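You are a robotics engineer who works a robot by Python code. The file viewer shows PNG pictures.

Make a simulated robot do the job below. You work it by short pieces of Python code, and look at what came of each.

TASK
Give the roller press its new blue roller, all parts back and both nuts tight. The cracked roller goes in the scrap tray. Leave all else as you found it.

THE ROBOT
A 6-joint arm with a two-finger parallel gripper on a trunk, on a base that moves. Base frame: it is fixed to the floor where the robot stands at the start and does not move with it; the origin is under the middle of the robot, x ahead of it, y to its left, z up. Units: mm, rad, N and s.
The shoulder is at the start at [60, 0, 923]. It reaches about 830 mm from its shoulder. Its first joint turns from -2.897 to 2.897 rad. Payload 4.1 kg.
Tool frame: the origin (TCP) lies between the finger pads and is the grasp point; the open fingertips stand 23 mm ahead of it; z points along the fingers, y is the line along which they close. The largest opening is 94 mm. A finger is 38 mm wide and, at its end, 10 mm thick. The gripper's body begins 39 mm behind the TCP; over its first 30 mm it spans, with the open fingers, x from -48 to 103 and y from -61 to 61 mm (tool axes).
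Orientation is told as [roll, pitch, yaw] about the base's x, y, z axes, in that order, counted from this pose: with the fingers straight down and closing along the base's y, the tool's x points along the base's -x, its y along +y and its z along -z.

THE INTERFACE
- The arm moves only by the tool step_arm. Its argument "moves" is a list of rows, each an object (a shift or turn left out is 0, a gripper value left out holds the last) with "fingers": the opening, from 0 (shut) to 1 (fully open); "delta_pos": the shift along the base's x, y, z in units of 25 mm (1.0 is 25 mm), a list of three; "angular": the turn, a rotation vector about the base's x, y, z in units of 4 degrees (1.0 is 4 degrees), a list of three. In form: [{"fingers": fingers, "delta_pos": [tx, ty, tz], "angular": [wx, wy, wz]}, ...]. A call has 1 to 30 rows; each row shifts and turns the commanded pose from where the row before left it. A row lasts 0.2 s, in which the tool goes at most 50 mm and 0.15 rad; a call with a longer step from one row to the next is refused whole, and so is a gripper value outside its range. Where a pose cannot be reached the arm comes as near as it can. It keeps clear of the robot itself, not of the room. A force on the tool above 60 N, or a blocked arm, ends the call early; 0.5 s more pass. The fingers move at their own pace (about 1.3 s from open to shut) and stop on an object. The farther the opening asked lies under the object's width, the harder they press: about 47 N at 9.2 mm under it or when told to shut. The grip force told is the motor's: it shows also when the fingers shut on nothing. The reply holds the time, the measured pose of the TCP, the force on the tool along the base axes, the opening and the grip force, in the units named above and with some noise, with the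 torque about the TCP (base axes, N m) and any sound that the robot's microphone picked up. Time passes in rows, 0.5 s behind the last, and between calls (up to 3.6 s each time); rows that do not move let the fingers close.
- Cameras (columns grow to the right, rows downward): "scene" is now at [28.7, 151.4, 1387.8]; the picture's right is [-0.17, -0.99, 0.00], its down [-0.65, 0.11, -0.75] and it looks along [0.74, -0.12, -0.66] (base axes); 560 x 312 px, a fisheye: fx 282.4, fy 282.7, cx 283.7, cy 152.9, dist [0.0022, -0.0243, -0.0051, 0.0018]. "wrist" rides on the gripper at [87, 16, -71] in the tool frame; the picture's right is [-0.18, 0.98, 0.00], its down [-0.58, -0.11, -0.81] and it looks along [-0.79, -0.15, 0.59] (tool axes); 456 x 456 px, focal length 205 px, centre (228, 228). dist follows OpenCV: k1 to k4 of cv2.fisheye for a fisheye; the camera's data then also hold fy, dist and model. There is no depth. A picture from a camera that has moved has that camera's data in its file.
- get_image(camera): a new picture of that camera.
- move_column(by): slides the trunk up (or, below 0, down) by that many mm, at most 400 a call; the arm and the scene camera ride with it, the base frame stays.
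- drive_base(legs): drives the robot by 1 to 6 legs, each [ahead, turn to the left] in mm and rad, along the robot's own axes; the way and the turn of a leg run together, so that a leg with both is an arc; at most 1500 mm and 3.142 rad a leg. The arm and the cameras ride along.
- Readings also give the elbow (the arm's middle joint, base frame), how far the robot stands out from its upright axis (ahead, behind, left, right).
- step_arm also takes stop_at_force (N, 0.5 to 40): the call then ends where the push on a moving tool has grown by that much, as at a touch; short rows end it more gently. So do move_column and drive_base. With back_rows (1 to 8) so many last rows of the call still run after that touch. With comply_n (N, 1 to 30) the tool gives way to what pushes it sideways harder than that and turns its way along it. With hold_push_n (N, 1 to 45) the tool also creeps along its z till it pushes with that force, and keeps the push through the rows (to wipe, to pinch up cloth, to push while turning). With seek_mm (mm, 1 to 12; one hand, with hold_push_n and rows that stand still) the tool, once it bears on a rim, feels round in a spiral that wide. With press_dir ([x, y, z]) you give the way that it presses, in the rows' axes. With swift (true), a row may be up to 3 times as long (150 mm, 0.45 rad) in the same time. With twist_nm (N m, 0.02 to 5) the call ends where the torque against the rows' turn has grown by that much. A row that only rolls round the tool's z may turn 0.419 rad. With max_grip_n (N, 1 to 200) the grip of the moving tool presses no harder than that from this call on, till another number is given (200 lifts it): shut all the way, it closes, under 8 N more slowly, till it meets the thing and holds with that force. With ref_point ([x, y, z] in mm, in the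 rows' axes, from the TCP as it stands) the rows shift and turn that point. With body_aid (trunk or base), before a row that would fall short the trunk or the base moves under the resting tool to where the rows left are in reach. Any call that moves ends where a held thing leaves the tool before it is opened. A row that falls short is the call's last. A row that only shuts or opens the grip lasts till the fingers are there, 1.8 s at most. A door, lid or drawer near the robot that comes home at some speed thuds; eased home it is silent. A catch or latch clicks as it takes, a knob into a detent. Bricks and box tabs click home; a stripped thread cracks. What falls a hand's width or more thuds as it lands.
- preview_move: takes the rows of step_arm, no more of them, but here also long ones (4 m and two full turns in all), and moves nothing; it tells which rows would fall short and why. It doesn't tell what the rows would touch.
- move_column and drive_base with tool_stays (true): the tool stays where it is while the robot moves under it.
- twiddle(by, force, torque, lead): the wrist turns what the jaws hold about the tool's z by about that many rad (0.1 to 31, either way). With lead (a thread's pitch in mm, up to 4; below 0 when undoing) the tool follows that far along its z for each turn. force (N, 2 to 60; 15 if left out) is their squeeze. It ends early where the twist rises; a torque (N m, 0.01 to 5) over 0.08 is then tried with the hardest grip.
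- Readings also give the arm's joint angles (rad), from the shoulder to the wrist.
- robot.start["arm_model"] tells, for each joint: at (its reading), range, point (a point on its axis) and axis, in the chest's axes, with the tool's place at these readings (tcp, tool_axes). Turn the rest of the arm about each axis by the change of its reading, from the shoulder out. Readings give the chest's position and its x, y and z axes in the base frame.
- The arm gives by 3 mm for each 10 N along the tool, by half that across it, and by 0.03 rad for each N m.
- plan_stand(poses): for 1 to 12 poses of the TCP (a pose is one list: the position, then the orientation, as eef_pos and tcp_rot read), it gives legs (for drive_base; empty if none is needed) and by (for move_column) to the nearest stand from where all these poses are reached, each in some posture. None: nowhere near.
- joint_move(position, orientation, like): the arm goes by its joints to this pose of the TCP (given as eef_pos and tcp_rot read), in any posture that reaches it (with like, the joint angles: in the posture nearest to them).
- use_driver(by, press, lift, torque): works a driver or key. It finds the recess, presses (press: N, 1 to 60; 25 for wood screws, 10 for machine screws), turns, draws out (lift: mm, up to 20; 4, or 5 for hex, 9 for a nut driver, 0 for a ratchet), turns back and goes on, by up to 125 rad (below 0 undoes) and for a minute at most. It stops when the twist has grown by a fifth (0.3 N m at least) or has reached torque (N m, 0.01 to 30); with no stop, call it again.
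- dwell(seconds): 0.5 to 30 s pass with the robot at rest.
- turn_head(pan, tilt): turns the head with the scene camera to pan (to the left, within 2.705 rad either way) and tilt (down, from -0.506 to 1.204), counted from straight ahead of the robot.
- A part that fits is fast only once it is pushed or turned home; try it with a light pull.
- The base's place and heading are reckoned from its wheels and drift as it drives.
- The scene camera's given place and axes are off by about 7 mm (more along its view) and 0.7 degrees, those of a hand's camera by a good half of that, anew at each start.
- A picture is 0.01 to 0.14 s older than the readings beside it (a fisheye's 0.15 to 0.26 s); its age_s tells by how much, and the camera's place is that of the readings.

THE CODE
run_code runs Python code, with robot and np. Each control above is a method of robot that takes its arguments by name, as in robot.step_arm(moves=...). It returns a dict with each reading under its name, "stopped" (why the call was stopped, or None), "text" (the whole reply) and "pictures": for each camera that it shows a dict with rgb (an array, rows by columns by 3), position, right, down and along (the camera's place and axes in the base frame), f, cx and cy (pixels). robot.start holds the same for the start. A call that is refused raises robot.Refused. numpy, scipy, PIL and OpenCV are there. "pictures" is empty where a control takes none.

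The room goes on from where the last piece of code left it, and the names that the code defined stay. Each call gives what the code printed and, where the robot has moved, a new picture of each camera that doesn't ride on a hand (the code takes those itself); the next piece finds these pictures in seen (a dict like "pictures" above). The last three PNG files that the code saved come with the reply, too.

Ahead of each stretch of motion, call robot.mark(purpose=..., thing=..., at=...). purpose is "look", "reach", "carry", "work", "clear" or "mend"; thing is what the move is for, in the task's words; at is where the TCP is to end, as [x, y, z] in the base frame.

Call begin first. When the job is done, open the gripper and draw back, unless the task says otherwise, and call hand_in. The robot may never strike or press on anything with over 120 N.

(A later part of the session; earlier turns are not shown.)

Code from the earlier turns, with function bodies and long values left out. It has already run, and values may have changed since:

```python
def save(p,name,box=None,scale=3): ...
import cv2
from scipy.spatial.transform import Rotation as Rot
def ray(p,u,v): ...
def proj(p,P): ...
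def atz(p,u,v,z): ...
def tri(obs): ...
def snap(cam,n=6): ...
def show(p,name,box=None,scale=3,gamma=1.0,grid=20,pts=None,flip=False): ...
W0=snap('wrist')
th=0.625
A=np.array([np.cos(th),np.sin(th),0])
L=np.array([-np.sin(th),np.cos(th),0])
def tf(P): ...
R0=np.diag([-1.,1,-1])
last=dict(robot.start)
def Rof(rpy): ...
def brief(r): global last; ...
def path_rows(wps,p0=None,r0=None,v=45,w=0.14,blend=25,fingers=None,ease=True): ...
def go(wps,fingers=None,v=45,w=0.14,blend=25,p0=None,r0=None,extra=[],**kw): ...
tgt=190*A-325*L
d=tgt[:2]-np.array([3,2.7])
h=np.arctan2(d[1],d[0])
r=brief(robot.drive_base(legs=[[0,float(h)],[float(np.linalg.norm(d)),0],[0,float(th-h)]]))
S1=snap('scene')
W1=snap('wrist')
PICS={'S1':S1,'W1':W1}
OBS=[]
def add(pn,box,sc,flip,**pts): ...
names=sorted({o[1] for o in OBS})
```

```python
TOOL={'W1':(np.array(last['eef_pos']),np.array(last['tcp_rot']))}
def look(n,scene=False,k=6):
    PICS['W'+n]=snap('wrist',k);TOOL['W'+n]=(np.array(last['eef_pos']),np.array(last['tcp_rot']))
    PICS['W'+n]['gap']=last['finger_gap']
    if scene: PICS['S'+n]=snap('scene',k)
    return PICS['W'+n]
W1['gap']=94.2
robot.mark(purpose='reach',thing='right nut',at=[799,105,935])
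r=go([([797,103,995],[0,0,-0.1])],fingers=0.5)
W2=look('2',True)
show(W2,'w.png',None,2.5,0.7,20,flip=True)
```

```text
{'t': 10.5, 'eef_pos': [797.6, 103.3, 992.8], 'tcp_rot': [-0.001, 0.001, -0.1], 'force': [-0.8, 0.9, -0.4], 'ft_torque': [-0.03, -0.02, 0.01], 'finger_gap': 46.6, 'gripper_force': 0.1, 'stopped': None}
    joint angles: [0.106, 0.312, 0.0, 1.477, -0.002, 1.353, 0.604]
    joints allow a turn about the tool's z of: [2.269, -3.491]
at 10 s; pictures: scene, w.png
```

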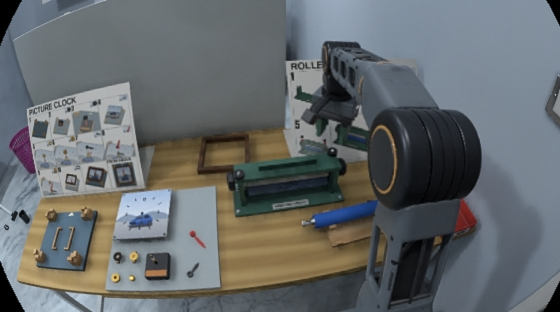

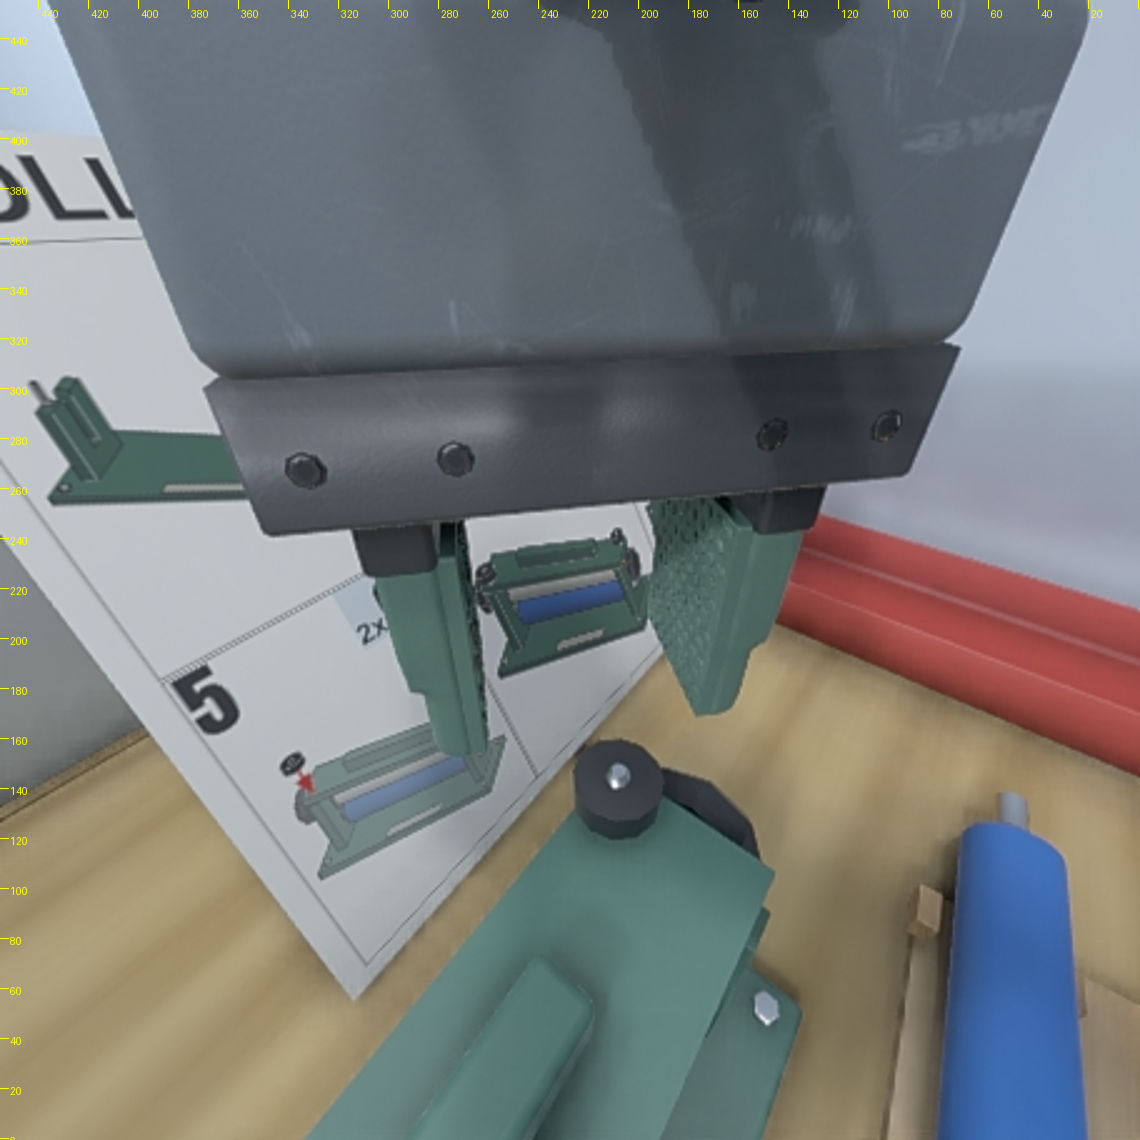

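```python
show(W2,'a.png',(125,35,245,175),9,0.6,0,flip=True)
show(W2,'b.png',(125,140,325,270),7,0.6,0,flip=True)
show(W1,'c.png',(85,135,385,275),5,0.6,0,flip=True)
def Rtool(rpy): return Rof(rpy).as_matrix()@R0
for n in('W1','W2'):
    p=PICS[n];t,rp=TOOL[n];R=Rtool(rp)
    print(R.T@(p['position']-t),R.T@p['right'],R.T@p['down'],R.T@p['along'])
print({k:v for k,v in PICS['S2'].items() if k!='rgb'}, last['chest position'],last['chest axes'],last['robot x, y, heading'])
print([robot.get_image(camera='wrist')['pictures']['wrist']['position'] for _ in range(3)])
```

```text
[ 86.254  17.492 -72.111] [-0.182  0.983  0.001] [-0.583 -0.107 -0.805] [-0.791 -0.148  0.593]
[ 88.467  15.48  -72.627] [-0.183  0.983  0.001] [-0.581 -0.108 -0.807] [-0.793 -0.148  0.591]
{'position': array([ 275.7,  -14.9, 1387.8]), 'right': array([ 0.428, -0.904,  0.   ]), 'down': array([-0.6  , -0.284, -0.748]), 'along': array([ 0.676,  0.32 , -0.663]), 'f': 282.4, 'cx': 283.7, 'cy': 152.9, 'fy': 282.7, 'dist': array([ 0.002, -0.024, -0.005,  0.002]), 'model': 'fisheye', 'age_s': 0.187} [338.4, -155.9, 923.0] [[0.82, 0.5723, -0.0001], [-0.5723, 0.82, -0.0001], [0.0, 0.0001, 1.0]] [339.5, -155.5, 0.604]
[array([ 711.2,  127.6, 1065.5]), array([ 711.2,  127.6, 1065.5]), array([ 711.2,  127.6, 1065.5])]
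at 10 s; pictures: a.png, b.png, c.png
```

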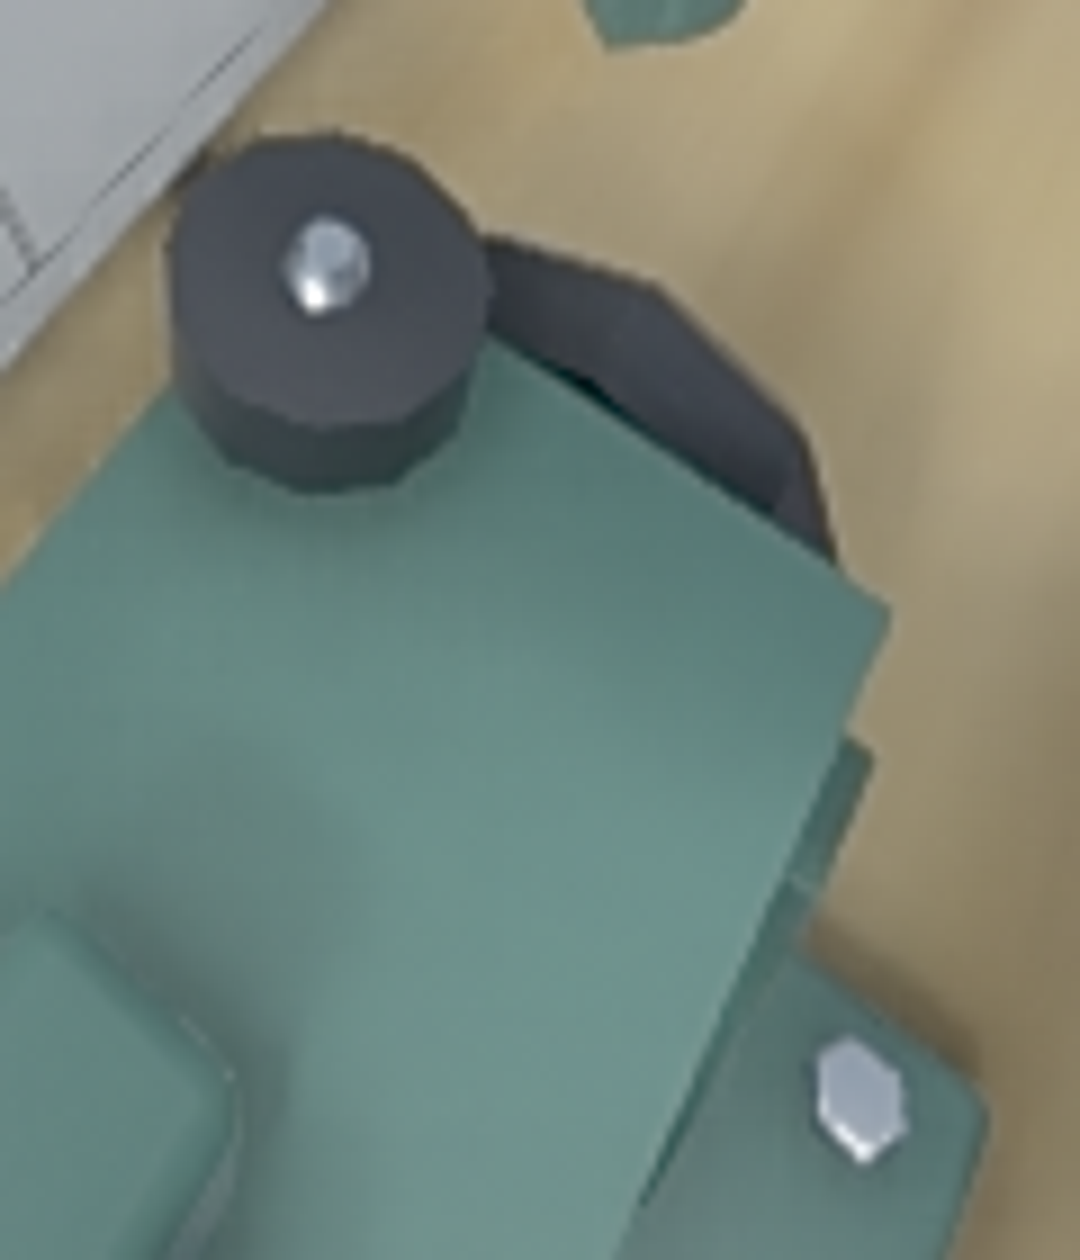

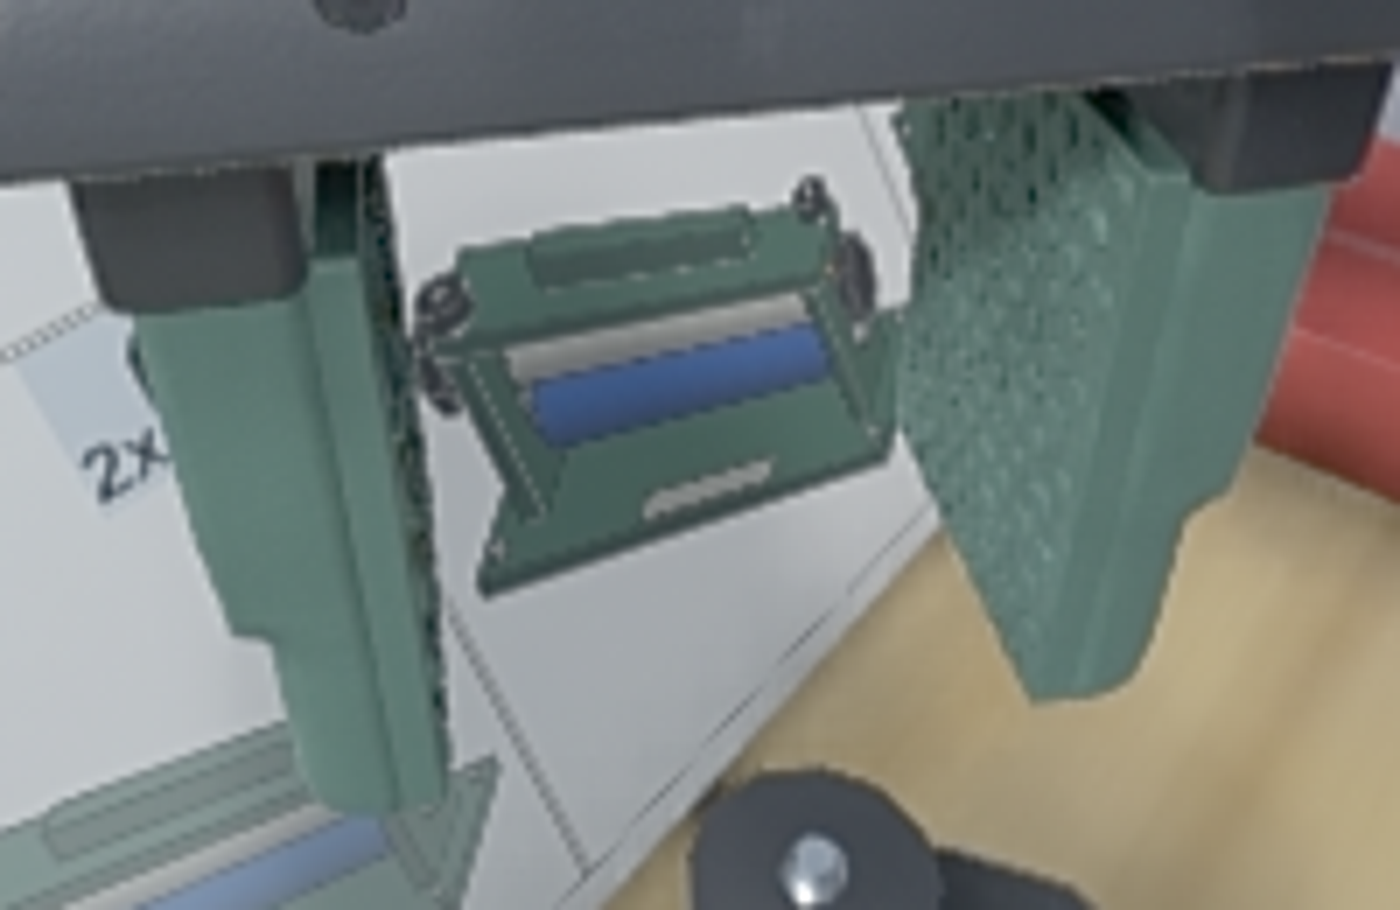

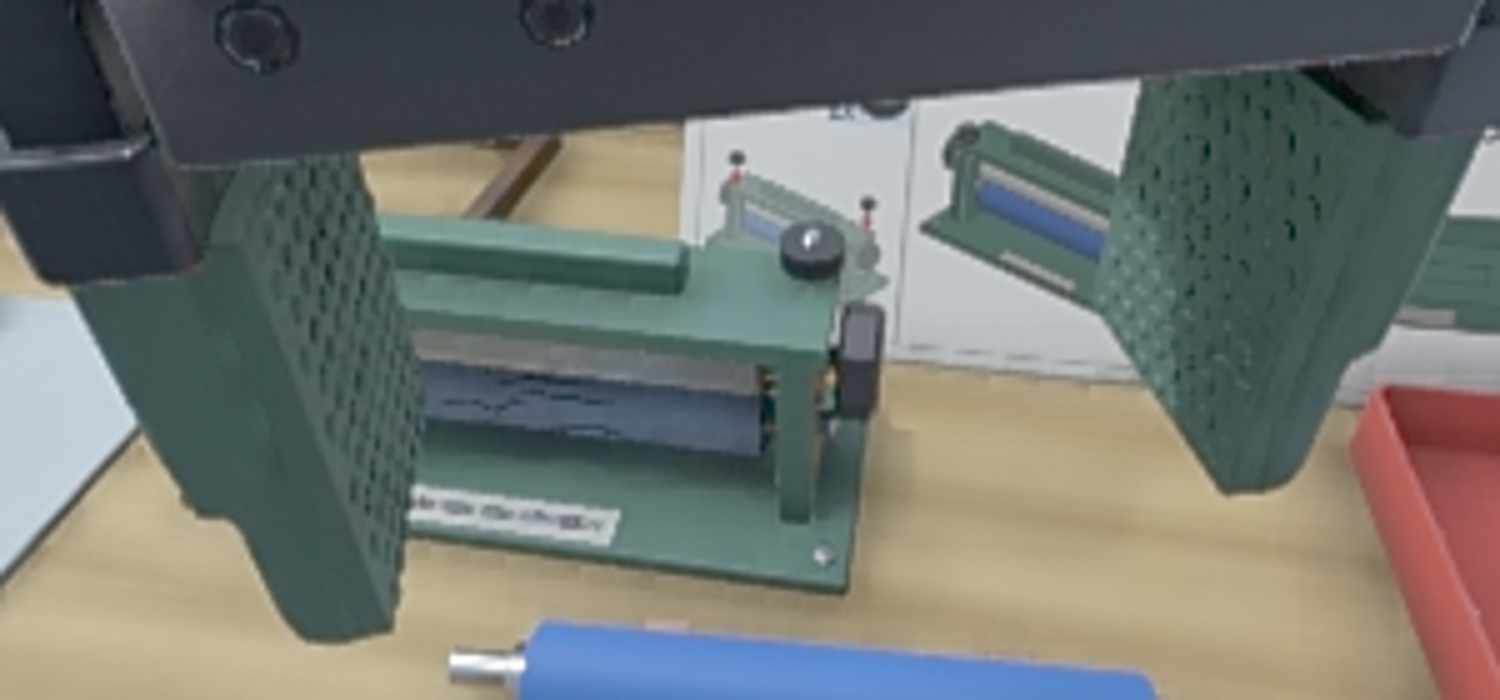

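```python
from scipy.optimize import least_squares
add('W2',(125,35,245,175),9,True,nutR=(328,277),brFR=(892,607),scrR=(861,1092),baseFR=(990,1105),ribR=(238,1092))
add('W2',(0,0,456,456),2.5,True,shA=(292,765),shB=(537,777))
add('W1',(85,135,385,275),5,True,shA=(737,158),shB=(896,346),shC=(920,227))
add('W2',(125,140,325,270),7,True,shC=(478,582))
add('W1',(125,65,315,245),7,True,scrR=(663,562))
add('S1',(280,55,405,165),9,False,shA=(176,738),shC=(460,784))
FOBS=[]
def addf(pn,box,sc,pts):
    for (sx,sy),(x,y) in pts.items(): FOBS.append((PICS[pn]['gap'],sx,sy,box[2]-x/sc,box[3]-y/sc))
PICS['W2']['gap']=46.8
addf('W2',(125,140,325,270),7,{(1,-1):(1033,700),(-1,-1):(897,432),(1,1):(449,802)})
addf('W1',(85,135,385,275),5,{(1,-1):(1228,492),(-1,-1):(1095,305),(1,1):(395,630),(-1,1):(426,372)})
# nominal mount
Mp=np.array([87.2,16.6,-72.6])
def camR(p):
    U,_,Vt=np.linalg.svd(np.stack([p['right'],p['down'],p['along']],1));return U@Vt
MR=np.array(robot.start['arm_model']['tool_axes']).T.T@camR(W0)
def toolpose(p):
    R=camR(p)@MR.T; return np.array(p['position'])-R@Mp,R
CAL=dict(w=np.zeros(6),s=np.zeros(6))
def corr(p,cal=None):
    cal=CAL if cal is None else cal
    c=cal['s'] if p.get('model')=='fisheye' else cal['w']
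    R=camR(p);q=dict(p);q['position']=np.array(p['position'])+R@c[:3]
    R=R@Rot.from_rotvec(c[3:]).as_matrix();q['right'],q['down'],q['along']=R.T
    return q
TCAM=dict(position=Mp,right=MR[:,0],down=MR[:,1],along=MR[:,2],f=205.,cx=228.,cy=228.)
PTS={}
def BA(verbose=True,extra=None):
    global FW,FZ
    names=[n for n in sorted({o[1] for o in OBS}) if sum(o[1]==n for o in OBS)>1]
    X0=[tri([(corr(PICS[o[0]]),o[2],o[3]) for o in OBS if o[1]==n])[0] for n in names]
    ob=[o for o in OBS if o[1] in names]
    def res(x):
        cal=dict(w=x[:6],s=x[6:12]);P=dict(zip(names,x[15:].reshape(-1,3)))
        C={k:corr(PICS[k],cal) for k in {o[0] for o in ob}}
        r=[(proj(C[o[0]],P[o[1]])-o[2:])/0.5 for o in ob]
        tc=corr(TCAM,cal)
        r+=[(proj(tc,[sx*x[12],sy*(g/2+x[14]),x[13]])-[u,v])/0.8 for g,sx,sy,u,v in FOBS]
        r+=[x[:3]/3,x[3:6]/0.006,x[6:9]/6,x[9:12]/0.012,[(x[12]-19)/1.5,(x[13]-23)/0.7,x[14]/0.7]]
        if extra: r+=extra(P)
        return np.concatenate(r)
    s=least_squares(res,np.concatenate([CAL['w'],CAL['s'],[19,23,0],np.ravel(X0)]),loss='soft_l1',f_scale=1.5,x_scale='jac')
    x=s.x;CAL['w']=x[:6];CAL['s']=x[6:12];PTS.update(zip(names,x[15:].reshape(-1,3)))
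    sd=np.sqrt(np.diag(np.linalg.inv(s.jac.T@s.jac)))
    print('w',x[:3],x[3:6]*1000,sd[:3],sd[3:6]*1000);print('s',x[6:9],x[9:12]*1000);print('finger',x[12:15],'cost',s.cost)
    r=res(x)
    if verbose:
        for i,n in enumerate(names):
            print(n,PTS[n].round(1),tf(PTS[n]).round(1),sd[15+3*i:18+3*i].round(1),[(o[0],round(float(np.linalg.norm(r[2*j:2*j+2])*.5),1)) for j,o in enumerate(ob) if o[1]==n])
        print((r[2*len(ob):2*len(ob)+2*len(FOBS)]*.8).round(1))
BA()
print(toolpose(W1)[0],toolpose(W2)[0])
```

```text
w [ 3.049  0.765 -1.51 ] [-2.257 -6.744 -2.972] [0.481 0.81  1.366] [3.797 2.926 4.052]
s [2.346 2.603 3.582] [-6.253  9.031 -1.417]
finger [18.362 23.024  0.59 ] cost 15.762174306883455
baseFR [740.6  32.  829.3] [ 619.3 -407.4  829.3] [0.8 0.9 1.8] [('S1', 0.2), ('W1', 0.1), ('W2', 0.1)]
blueL [614.2  92.1 855.7] [ 552.  -284.7  855.7] [1.4 1.9 3.2] [('S1', 0.5), ('W1', 0.3)]
blueR [ 774.5 -100.5  852.1] [ 569.3 -534.7  852.1] [5.7 1.1 7.9] [('S1', 0.4), ('W1', 0.2)]
brFR [756.   58.9 921.4] [ 647.6 -394.5  921.4] [0.8 0.7 1.5] [('S1', 0.1), ('W1', 0.0), ('W2', 0.0)]
crL [598.9  13.  833.8] [ 493.3 -339.9  833.8] [1.3 1.6 3.8] [('S1', 0.6), ('W1', 0.3)]
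crR [688.3 -99.1 839.9] [ 500.2 -483.1  839.9] [2.8 1.1 6.2] [('S1', 0.4), ('W1', 0.2)]
nutR [784.8  93.7 935.6] [ 691.3 -383.2  935.6] [1.  0.5 1.8] [('S1', 0.3), ('W1', 0.2), ('W2', 0.0)]
postR [746.4  64.4 833.6] [ 643.  -384.5  833.6] [2.8 1.8 4.3] [('S1', 0.4), ('W1', 0.3)]
ribR [739.7 116.3 936.5] [ 667.9 -338.5  936.5] [0.9 0.4 1.9] [('S1', 0.1), ('W1', 0.5), ('W2', 0.1)]
scrR [744.4  45.6 833.5] [ 630.4 -398.6  833.5] [0.9 0.8 1.9] [('S1', 0.5), ('W2', 0.2), ('W1', 0.6)]
shA [839.1 193.3 904.8] [ 793.6 -334.2  904.8] [2.6 1.5 3.5] [('W2', 0.1), ('W1', 0.2), ('S1', 0.3)]
shB [856.1 103.2 830.9] [ 754.6 -417.2  830.9] [1.6 0.8 3.1] [('W2', 0.0), ('W1', 0.0)]
shC [882.  114.4 882.9] [ 782.2 -423.3  882.9] [2.  0.7 2.6] [('W1', 0.2), ('W2', 0.1), ('S1', 0.2)]
[-0.2 -0.3 -0.   2.4 -0.2  0.9  0.4 -0.9  0.1  0.5  0.1  0.1  0.  -2.8]
[ 622.351  -53.677 1088.924] [796.249 102.357 992.839]
at 10 s; pictures: none, as the robot has not moved
```

```python
def shift(pa,pb,box):
    a=np.asarray(pa['rgb'],np.float32).mean(2);b=np.asarray(pb['rgb'],np.float32).mean(2)
    t=a[box[1]:box[3],box[0]:box[2]].copy()
    Wm=np.array([[1,0,box[0]],[0,1,box[1]]],np.float32)
    cc,Wm=cv2.findTransformECC(t,b,Wm,cv2.MOTION_TRANSLATION,(3,200,1e-6),None,3)
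    return (Wm[:,2]-box[:2]).round(2),round(cc,3)
BOXES=[(30,100,130,190),(100,190,215,290),(190,130,250,175),(30,205,100,275),(222,165,300,220)]
for b in BOXES: print(b,shift(S1,PICS['S2'],b))
print(S1['right'],PICS['S2']['right'],[f"{v:.4f}" for v in S1['right']],[f"{v:.4f}" for v in PICS['S2']['right']])
```

```text
(30, 100, 130, 190) (array([ 2.43, -1.76]), 0.992)
(100, 190, 215, 290) (array([ 1.72, -1.61]), 0.993)
(190, 130, 250, 175) (array([ 2.1 , -0.85]), 0.986)
(30, 205, 100, 275) (array([ 1.58, -2.21]), 0.99)
(222, 165, 300, 220) (array([ 2.13, -0.58]), 0.988)
[ 0.428 -0.904  0.   ] [ 0.428 -0.904  0.   ] ['0.4283', '-0.9037', '0.0000'] ['0.4280', '-0.9038', '0.0001']
at 10 s; pictures: none, as the robot has not moved
```

```python
def yawfix(p,a):
    q=dict(p);Rz=Rot.from_rotvec([0,0,a]);c=np.array([339,-155.7,0])
    q['position']=Rz.apply(np.array(p['position'])-c)+c
    for k in('right','down','along'): q[k]=Rz.apply(np.array(p[k]))
    return q
PICS['S1']=yawfix(S1,-0.0100)
for a in(-0.01,-0.005):
    PICS['W1']=yawfix(W1,a);BA(False);print(a,PTS['nutR'],PTS['brFR'])
def here():
    p=robot.get_image(camera='wrist')['pictures']['wrist'];t,R=toolpose(p)
    return t,Rot.from_matrix(R@R0).as_euler('xyz')
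def mv(wps,**kw):
    t,rp=here();r=go(wps,p0=t,r0=rp,**kw);t,rp=here();print('   cam-tcp',t.round(1),rp.round(4));return r
robot.mark(purpose='reach',thing='right nut',at=[786,93,948])
r=mv([([786,93,959],[0,0,-0.1])],v=20,extra=[{},{}])
W3=look('3',True)
for b in BOXES[:3]: print(b,shift(PICS['S2'],PICS['S3'],b))
show(W3,'a.png',(100,40,320,260),6,0.6,0,flip=True)
```

```text
w [1.698 0.898 0.187] [ 0.567  3.242 -1.682] [0.459 0.795 1.276] [3.703 2.735 4.066]
s [3.008 2.716 1.42 ] [-8.674  1.273 -5.307]
finger [18.079 22.993  0.087] cost 15.985439656940182
-0.01 [787.117  92.968 932.352] [757.891  57.951 918.456]
w [ 2.362  0.815 -0.604] [-0.932 -1.767 -2.059] [0.455 0.797 1.283] [3.688 2.724 4.039]
s [2.195 2.947 2.199] [-7.634  2.18  -5.992]
finger [18.208 23.007  0.32 ] cost 14.845915920895045
-0.005 [785.971  93.326 933.967] [756.977  58.462 919.911]
{'t': 11.7, 'eef_pos': [786.2, 95.1, 960.4], 'tcp_rot': [-0.001, 0.001, -0.097], 'force': [0.4, 0.3, -0.6], 'ft_torque': [0.02, 0.01, -0.04], 'finger_gap': 46.6, 'gripper_force': 0.1, 'stopped': None}
    mean force: [0.06, 0.02, -0.26]
    joint angles: [0.115, 0.284, 0.0, 1.618, 0.0, 1.239, 0.592]
    joints allow a turn about the tool's z of: [2.269, -3.491]
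   cam-tcp [785.5  93.6 959.6] [-0.002  0.    -0.097]
(30, 100, 130, 190) (array([0.05, 0.01]), 0.999)
(100, 190, 215, 290) (array([ 0.02, -0.03]), 0.999)
(190, 130, 250, 175) (array([ 0.01, -0.04]), 0.998)
at 12 s; pictures: scene, a.png
```

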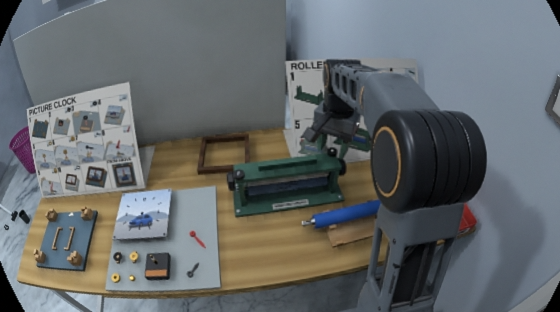

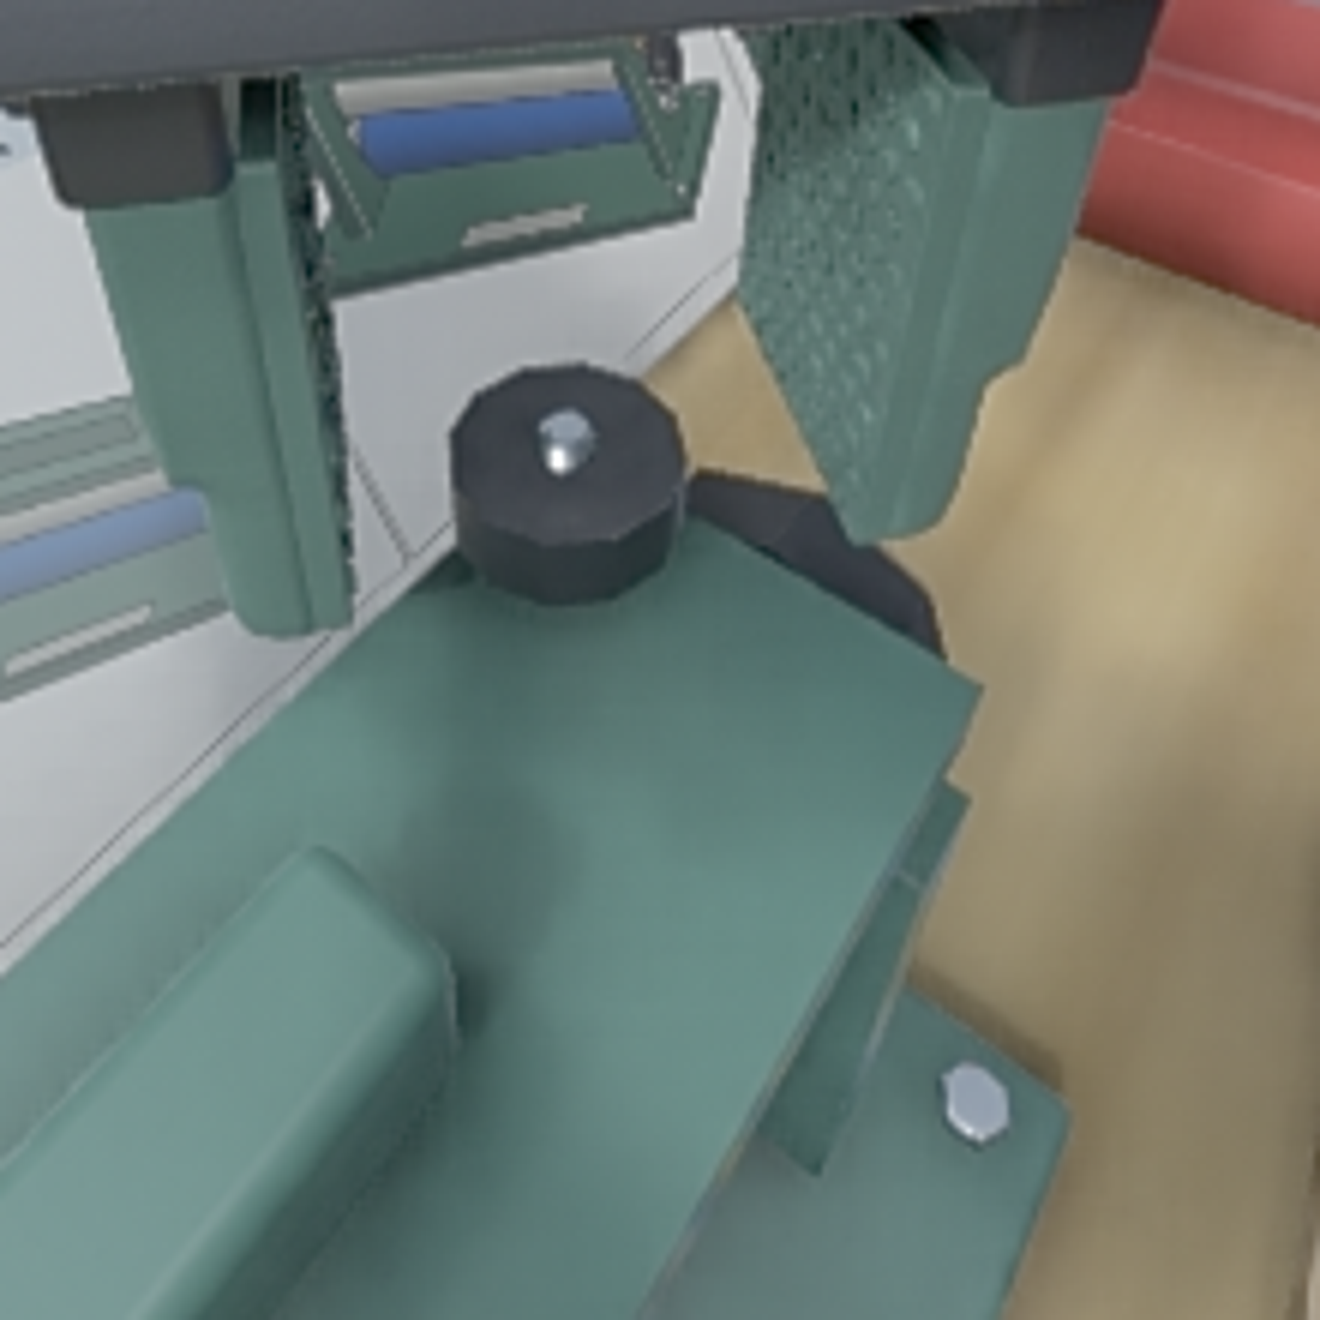

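```python
add('W3',(100,40,320,260),6,True,nutR=(566,450),brFR=(984,686),scrR=(977,1099),baseFR=(1070,1110),ribR=(452,972),shB=(410,561),postRi=(819,1177))
add('W2',(125,35,245,175),9,True,nutR=(328,275))
add('W1',(125,65,315,245),7,True,postRi=(603,521))
PICS['W1']=yawfix(W1,-0.006)
BA()
def unz(box,sc,x,y,flip=True): return (box[2]-x/sc,box[3]-y/sc) if flip else (box[0]+x/sc,box[1]+y/sc)
def circfit(Q):
    Q=np.array(Q)[:,:2];s=np.linalg.lstsq(np.c_[2*Q,np.ones(len(Q))],(Q**2).sum(1),rcond=None)[0];return s[:2],np.sqrt(s[2]+s[0]**2+s[1]**2)
z=PTS['nutR'][2]
b3=(100,40,320,260)
V=[atz(corr(W3),*unz(b3,6,x,y),z) for x,y in [(583,363),(638,377),(676,416),(686,468),(662,513),(608,540),(543,543),(485,521),(452,478),(449,432),(478,392),(527,368)]]
c,rad=circfit(V);print(c,rad,[round(float(np.degrees(np.arctan2(v[1]-c[1],v[0]-c[0]))%30),1) for v in V])
for dz in(8,10,12,14): print(dz,np.linalg.norm(atz(corr(W3),*unz(b3,6,545,604),z-dz)[:2]-c))
```

```text
w [ 1.982  1.193 -0.549] [ 1.369 -0.177  3.6  ] [0.419 0.707 1.267] [2.199 2.512 3.522]
s [1.671 3.123 0.755] [-7.377  2.19  -1.729]
finger [18.068 23.031  0.338] cost 21.6385320951639
baseFR [741.5  32.3 825.4] [ 620.2 -407.6  825.4] [0.7 0.7 1.5] [('S1', 0.1), ('W1', 0.1), ('W2', 0.3), ('W3', 0.3)]
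blueL [614.5  93.4 853.2] [ 553.  -283.8  853.2] [1.3 1.8 3. ] [('S1', 0.4), ('W1', 0.3)]
blueR [ 774.9 -101.5  848.1] [ 569.  -535.7  848.1] [5.5 0.8 7.6] [('S1', 0.3), ('W1', 0.2)]
brFR [757.1  58.5 918.9] [ 648.2 -395.5  918.9] [0.7 0.5 1.3] [('S1', 0.3), ('W1', 0.1), ('W2', 0.2), ('W3', 0.2)]
crL [598.5  13.9 830.8] [ 493.5 -339.   830.8] [1.2 1.5 3.7] [('S1', 0.6), ('W1', 0.3)]
crR [688.3 -99.6 835.9] [ 499.9 -483.5  835.9] [2.7 0.8 6. ] [('S1', 0.5), ('W1', 0.2)]
nutR [786.7  93.6 933.2] [ 692.8 -384.4  933.2] [1.  0.4 1.4] [('S1', 0.2), ('W1', 0.3), ('W3', 0.6), ('W2', 0.5)]
postR [747.4  64.8 830.1] [ 644.  -384.8  830.1] [2.7 1.8 4.1] [('S1', 0.4), ('W1', 0.3)]
postRi [744.2  70.4 826.7] [ 644.7 -378.3  826.7] [0.8 0.6 1.9] [('W3', 0.1), ('W1', 0.3)]
ribR [740.6 116.5 934.1] [ 668.8 -338.8  934.1] [0.9 0.4 1.6] [('S1', 0.2), ('W1', 1.0), ('W2', 0.8), ('W3', 0.8)]
scrR [745.4  45.9 829.8] [ 631.3 -398.9  829.8] [0.7 0.6 1.6] [('S1', 0.5), ('W2', 0.4), ('W1', 0.7), ('W3', 0.2)]
shA [843.5 195.7 900.1] [ 798.6 -334.8  900.1] [2.3 1.3 2.8] [('W2', 0.1), ('W1', 0.2), ('S1', 0.0)]
shB [859.5 104.1 825.5] [ 758.  -418.4  825.5] [1.6 0.7 2.4] [('W2', 0.2), ('W1', 0.2), ('W3', 0.2)]
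shC [886.1 114.8 878.3] [ 785.7 -425.3  878.3] [2.  0.7 2.4] [('W1', 0.5), ('W2', 0.2), ('S1', 0.1)]
[ 0.1 -0.2  0.   2.3 -0.3  0.7  0.3 -0.5 -0.2  0.7  0.1 -0.3  0.  -3.6]
[787.343  93.665] 12.925920226049268 [5.1, 5.7, 3.8, 0.0, 0.4, 1.3, 2.2, 3.2, 3.3, 4.4, 4.7, 4.6]
8 14.203353976550995
10 12.819392688964086
12 11.441703735450512
14 10.07286109062751
at 12 s; pictures: none, as the robot has not moved
```

```python
robot.mark(purpose='reach',thing='right nut',at=[787.2,93.6,944.5])
r=mv([([787.2,93.6,944.5],[0,0,-0.21])],v=10,fingers=0.36,extra=[{'fingers':0.22},{},{},{}])
W4=look('4')
show(W4,'a.png',(130,100,310,260),7,0.6,0,flip=True,pts=[proj(corr(TCAM),[0,0,here()[0][2]-933.2])-.5])
```

```text
{'t': 14.1, 'eef_pos': [788.0, 94.2, 945.2], 'tcp_rot': [0.003, 0.003, -0.212], 'force': [-2.6, -1.7, 1.1], 'ft_torque': [0.0, 0.02, -0.05], 'finger_gap': 25.0, 'gripper_force': 20.1, 'stopped': None}
    mean force: [-2.05, -1.63, 0.01]
    joint angles: [0.117, 0.302, 0.0, 1.639, 0.003, 1.203, 0.703]
    joints allow a turn about the tool's z of: [2.269, -3.665]
   cam-tcp [787.5  93.6 944.4] [ 0.002  0.003 -0.212]
at 14 s; pictures: scene, a.png
```

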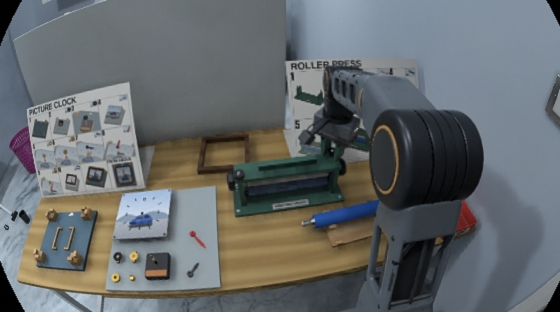

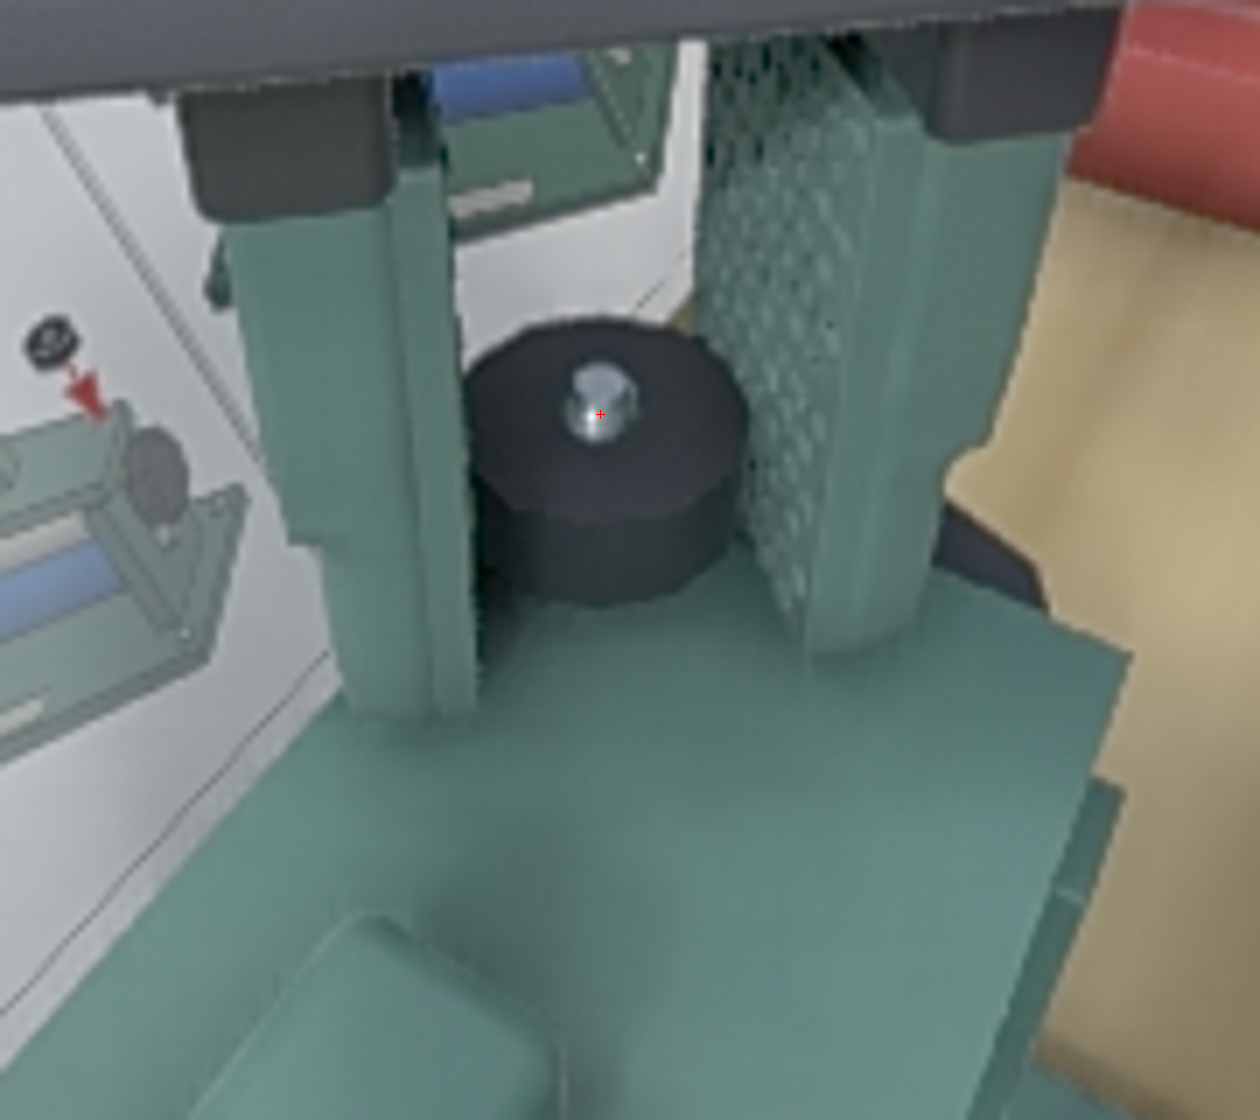

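```python
robot.mark(purpose='work',thing='right nut',at=[787.2,93.6,947])
r=brief(robot.twiddle(by=-12.57,force=20,torque=1.0,lead=-1.0))
print(here())
W5=look('5')
show(W5,'a.png',(130,100,310,260),7,0.6,0,flip=True,pts=[proj(corr(TCAM),[0,0,11.2])-.5])
```

```text
{'t': 40.5, 'eef_pos': [787.0, 94.9, 949.1], 'tcp_rot': [-0.003, -0.004, 2.934], 'force': [-0.3, -0.1, -0.1], 'ft_torque': [-0.01, -0.02, 0.01], 'finger_gap': 39.0, 'gripper_force': 0.0, 'stopped': None}
    mean force: [-0.36, -0.31, -4.12]
    joint angles: [0.115, 0.295, 0.0, 1.635, 0.003, 1.213, -2.44]
    fingers rolled: -12.566
    strokes: 5
(array([784.88 ,  94.425, 948.794]), array([-0.003, -0.003,  2.935]))
at 41 s; pictures: scene, a.png
```

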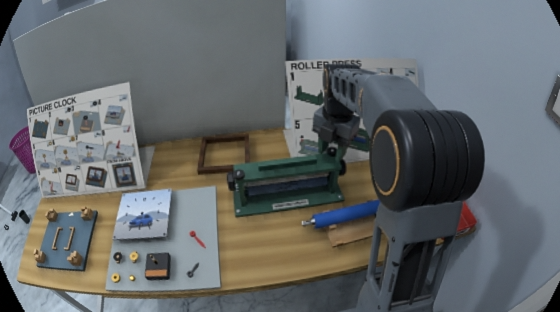

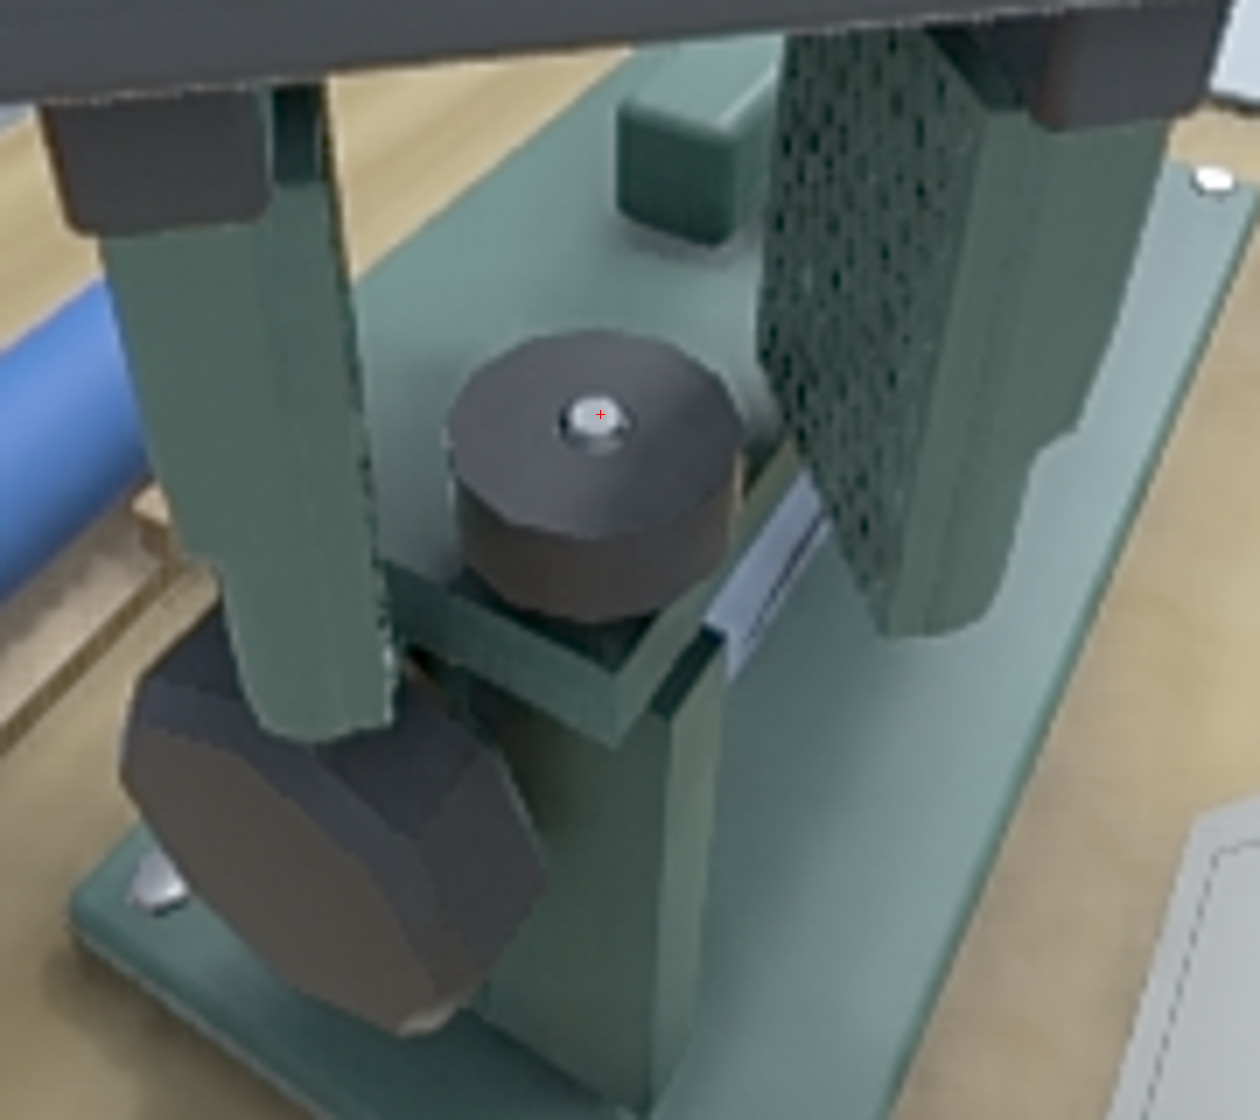

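```python
b4=(130,100,310,260)
add('W4',b4,7,True,nutR=(602,412),studR=(603,385),brFR=(1133,655),shA=(52,342),postTopR=(1127,793))
add('W5',b4,7,True,studR=(595,415),baseFR=(68,903),scrR=(163,880),ribRb=(735,128),ribR=(617,100),scrBL=(1213,178),brBR=(614,673))
add('W3',b3,6,True,studR=(567,427),ribRb=(316,846),postTopR=(971,797))
add('W2',(125,35,245,175),9,True,studR=(329,250),ribRb=(44,908),postTopR=(875,757))
PICS['W4']['gap']=25.3;addf('W5',b4,7,{(1,-1):(881,637),(-1,-1):(756,350),(1,1):(394,722)})
FOBS[:]=[f for f in FOBS if not(f[1]==-1 and f[2]==1)]
BA()
V5=[(447,428),(463,381),(503,345),(560,330),(625,329),(688,352),(733,392),(744,445),(712,497),(655,532),(585,541),(517,522),(465,480)]
for z in(934,935,936,937):
    print(z,circfit([atz(corr(W5),*unz(b4,7,x,y),z) for x,y in V5]))
```

```text
w [ 1.536  1.245 -2.543] [-2.195  2.333  4.432] [0.248 0.661 0.73 ] [1.864 1.68  1.995]
s [2.393 3.592 1.446] [-5.608  1.518  0.472]
finger [18.211 23.099  0.817] cost 282.61493376908544
baseFR [740.7  32.9 827.4] [ 619.9 -406.7  827.4] [0.3 0.4 1.1] [('S1', 0.3), ('W1', 0.2), ('W2', 0.3), ('W3', 0.4), ('W5', 0.2)]
blueL [613.7  93.3 855.5] [ 552.3 -283.5  855.5] [1.1 1.8 3. ] [('S1', 0.5), ('W1', 0.3)]
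blueR [ 776.2 -101.2  846.9] [ 570.2 -536.2  846.9] [5.5 0.8 7.6] [('S1', 0.3), ('W1', 0.2)]
brFR [756.2  58.7 920.2] [ 647.6 -394.8  920.2] [0.5 0.5 1.1] [('S1', 0.2), ('W1', 0.4), ('W2', 0.2), ('W3', 0.5), ('W4', 0.4)]
crL [597.9  14.1 832.3] [ 493.1 -338.5  832.3] [1.  1.4 3.6] [('S1', 0.4), ('W1', 0.2)]
crR [688.5 -99.4 835.5] [ 500.2 -483.4  835.5] [2.8 0.7 6.4] [('S1', 0.6), ('W1', 0.2)]
nutR [785.6  94.  935. ] [ 692.1 -383.5  935. ] [0.7 0.3 1.2] [('S1', 0.4), ('W1', 0.2), ('W3', 0.5), ('W2', 0.7), ('W4', 0.7)]
postR [746.6  65.  832.1] [ 643.5 -384.2  832.1] [2.7 1.8 4. ] [('S1', 0.4), ('W1', 0.3)]
postRi [743.4  70.9 828.6] [ 644.3 -377.5  828.6] [0.6 0.5 1.9] [('W3', 0.1), ('W1', 0.4)]
postTopR [750.5  61.4 910.1] [ 644.6 -389.3  910.1] [0.8 1.  2. ] [('W4', 0.5), ('W3', 0.4), ('W2', 0.2)]
ribR [738.6 116.8 938.1] [ 667.3 -337.4  938.1] [0.4 0.2 0.9] [('S1', 0.4), ('W1', 1.6), ('W2', 1.2), ('W3', 1.3), ('W5', 0.5)]
ribRb [749.7 125.2 938.9] [ 681.2 -337.2  938.9] [0.4 0.2 0.9] [('W5', 1.0), ('W3', 0.9), ('W2', 0.9)]
scrR [744.7  46.2 831.2] [ 631.  -398.3  831.2] [0.3 0.4 1.1] [('S1', 0.5), ('W2', 0.4), ('W1', 0.7), ('W3', 0.4), ('W5', 0.2)]
shA [788.5 135.4 955.1] [ 718.7 -351.6  955.1] [1.  1.1 1.2] [('W2', 66.7), ('W1', 1.3), ('S1', 15.3), ('W4', 2.2)]
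shB [858.7 104.7 827.6] [ 757.6 -417.5  827.6] [1.5 0.5 2.3] [('W2', 0.2), ('W1', 0.1), ('W3', 0.2)]
shC [885.5 115.2 880. ] [ 785.5 -424.6  880. ] [1.9 0.6 2.2] [('W1', 0.4), ('W2', 0.2), ('S1', 0.1)]
studR [785.5  94.  938.6] [ 692.  -383.4  938.6] [0.2 0.2 0.8] [('W4', 0.3), ('W5', 0.3), ('W3', 0.3), ('W2', 0.4)]
[ 0.2 -0.2 -0.1  1.9  0.2  0.7  0.9 -0.7  0.1  0.2 -0.1 -0.3 -0.1 -0.2
 -0.  -0.5  0.3  0.4]
934 (array([782.065,  95.257]), np.float64(13.377000011876376))
935 (array([783.02 ,  94.843]), np.float64(13.227705118400513))
936 (array([783.975,  94.429]), np.float64(13.078410224935478))
937 (array([784.93 ,  94.015]), np.float64(12.9291153314654))
at 41 s; pictures: none, as the robot has not moved
```

```python
OBS[:]=[o for o in OBS if not((o[0]=='W4' and o[1]=='shA') or o[1] in('ribR','ribRb'))]
BA(False);print(PTS['nutR'],PTS['studR'],PTS['brFR'])
for z in(936,937,938): print(z,circfit([atz(corr(W5),*unz(b4,7,x,y),z) for x,y in V5]))
robot.mark(purpose='work',thing='right nut',at=[786,94,954])
r=brief(robot.twiddle(by=-31,force=15,lead=-1.0))
print(here())
W6=look('6')
show(W6,'a.png',b4,7,0.6,0,flip=True,pts=[proj(corr(TCAM),[0,0,11.2])-.5])
```

```text
w [ 1.514  1.12  -1.879] [-2.425  1.988  4.847] [0.266 0.668 0.746] [2.071 1.737 2.076]
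s [1.122 2.982 0.107] [-5.957  2.353 -1.116]
finger [18.096 23.079  0.676] cost 16.38014422989394
[785.735  93.92  934.994] [785.508  93.954 938.562] [756.457  58.801 920.173]
936 (array([784.   ,  94.473]), np.float64(13.009648028892332))
937 (array([784.956,  94.058]), np.float64(12.86029909269565))
938 (array([785.911,  93.644]), np.float64(12.710950156424568))
{'t': 74.1, 'eef_pos': [786.5, 94.5, 954.5], 'tcp_rot': [0.013, -0.008, 3.131], 'force': [-0.1, 1.0, -0.7], 'ft_torque': [-0.01, 0.0, 0.01], 'finger_gap': 25.3, 'gripper_force': 12.0, 'stopped': 'it has come off its thread and is still held'}
    joint angles: [0.11, 0.297, 0.0, 1.616, -0.007, 1.243, -2.628]
    fingers rolled: -12.741
    strokes: 5
    stopped: it has come off its thread and is still held
(array([784.411,  94.758, 954.56 ]), array([ 0.013, -0.008,  3.132]))
at 74 s; pictures: scene, a.png
```

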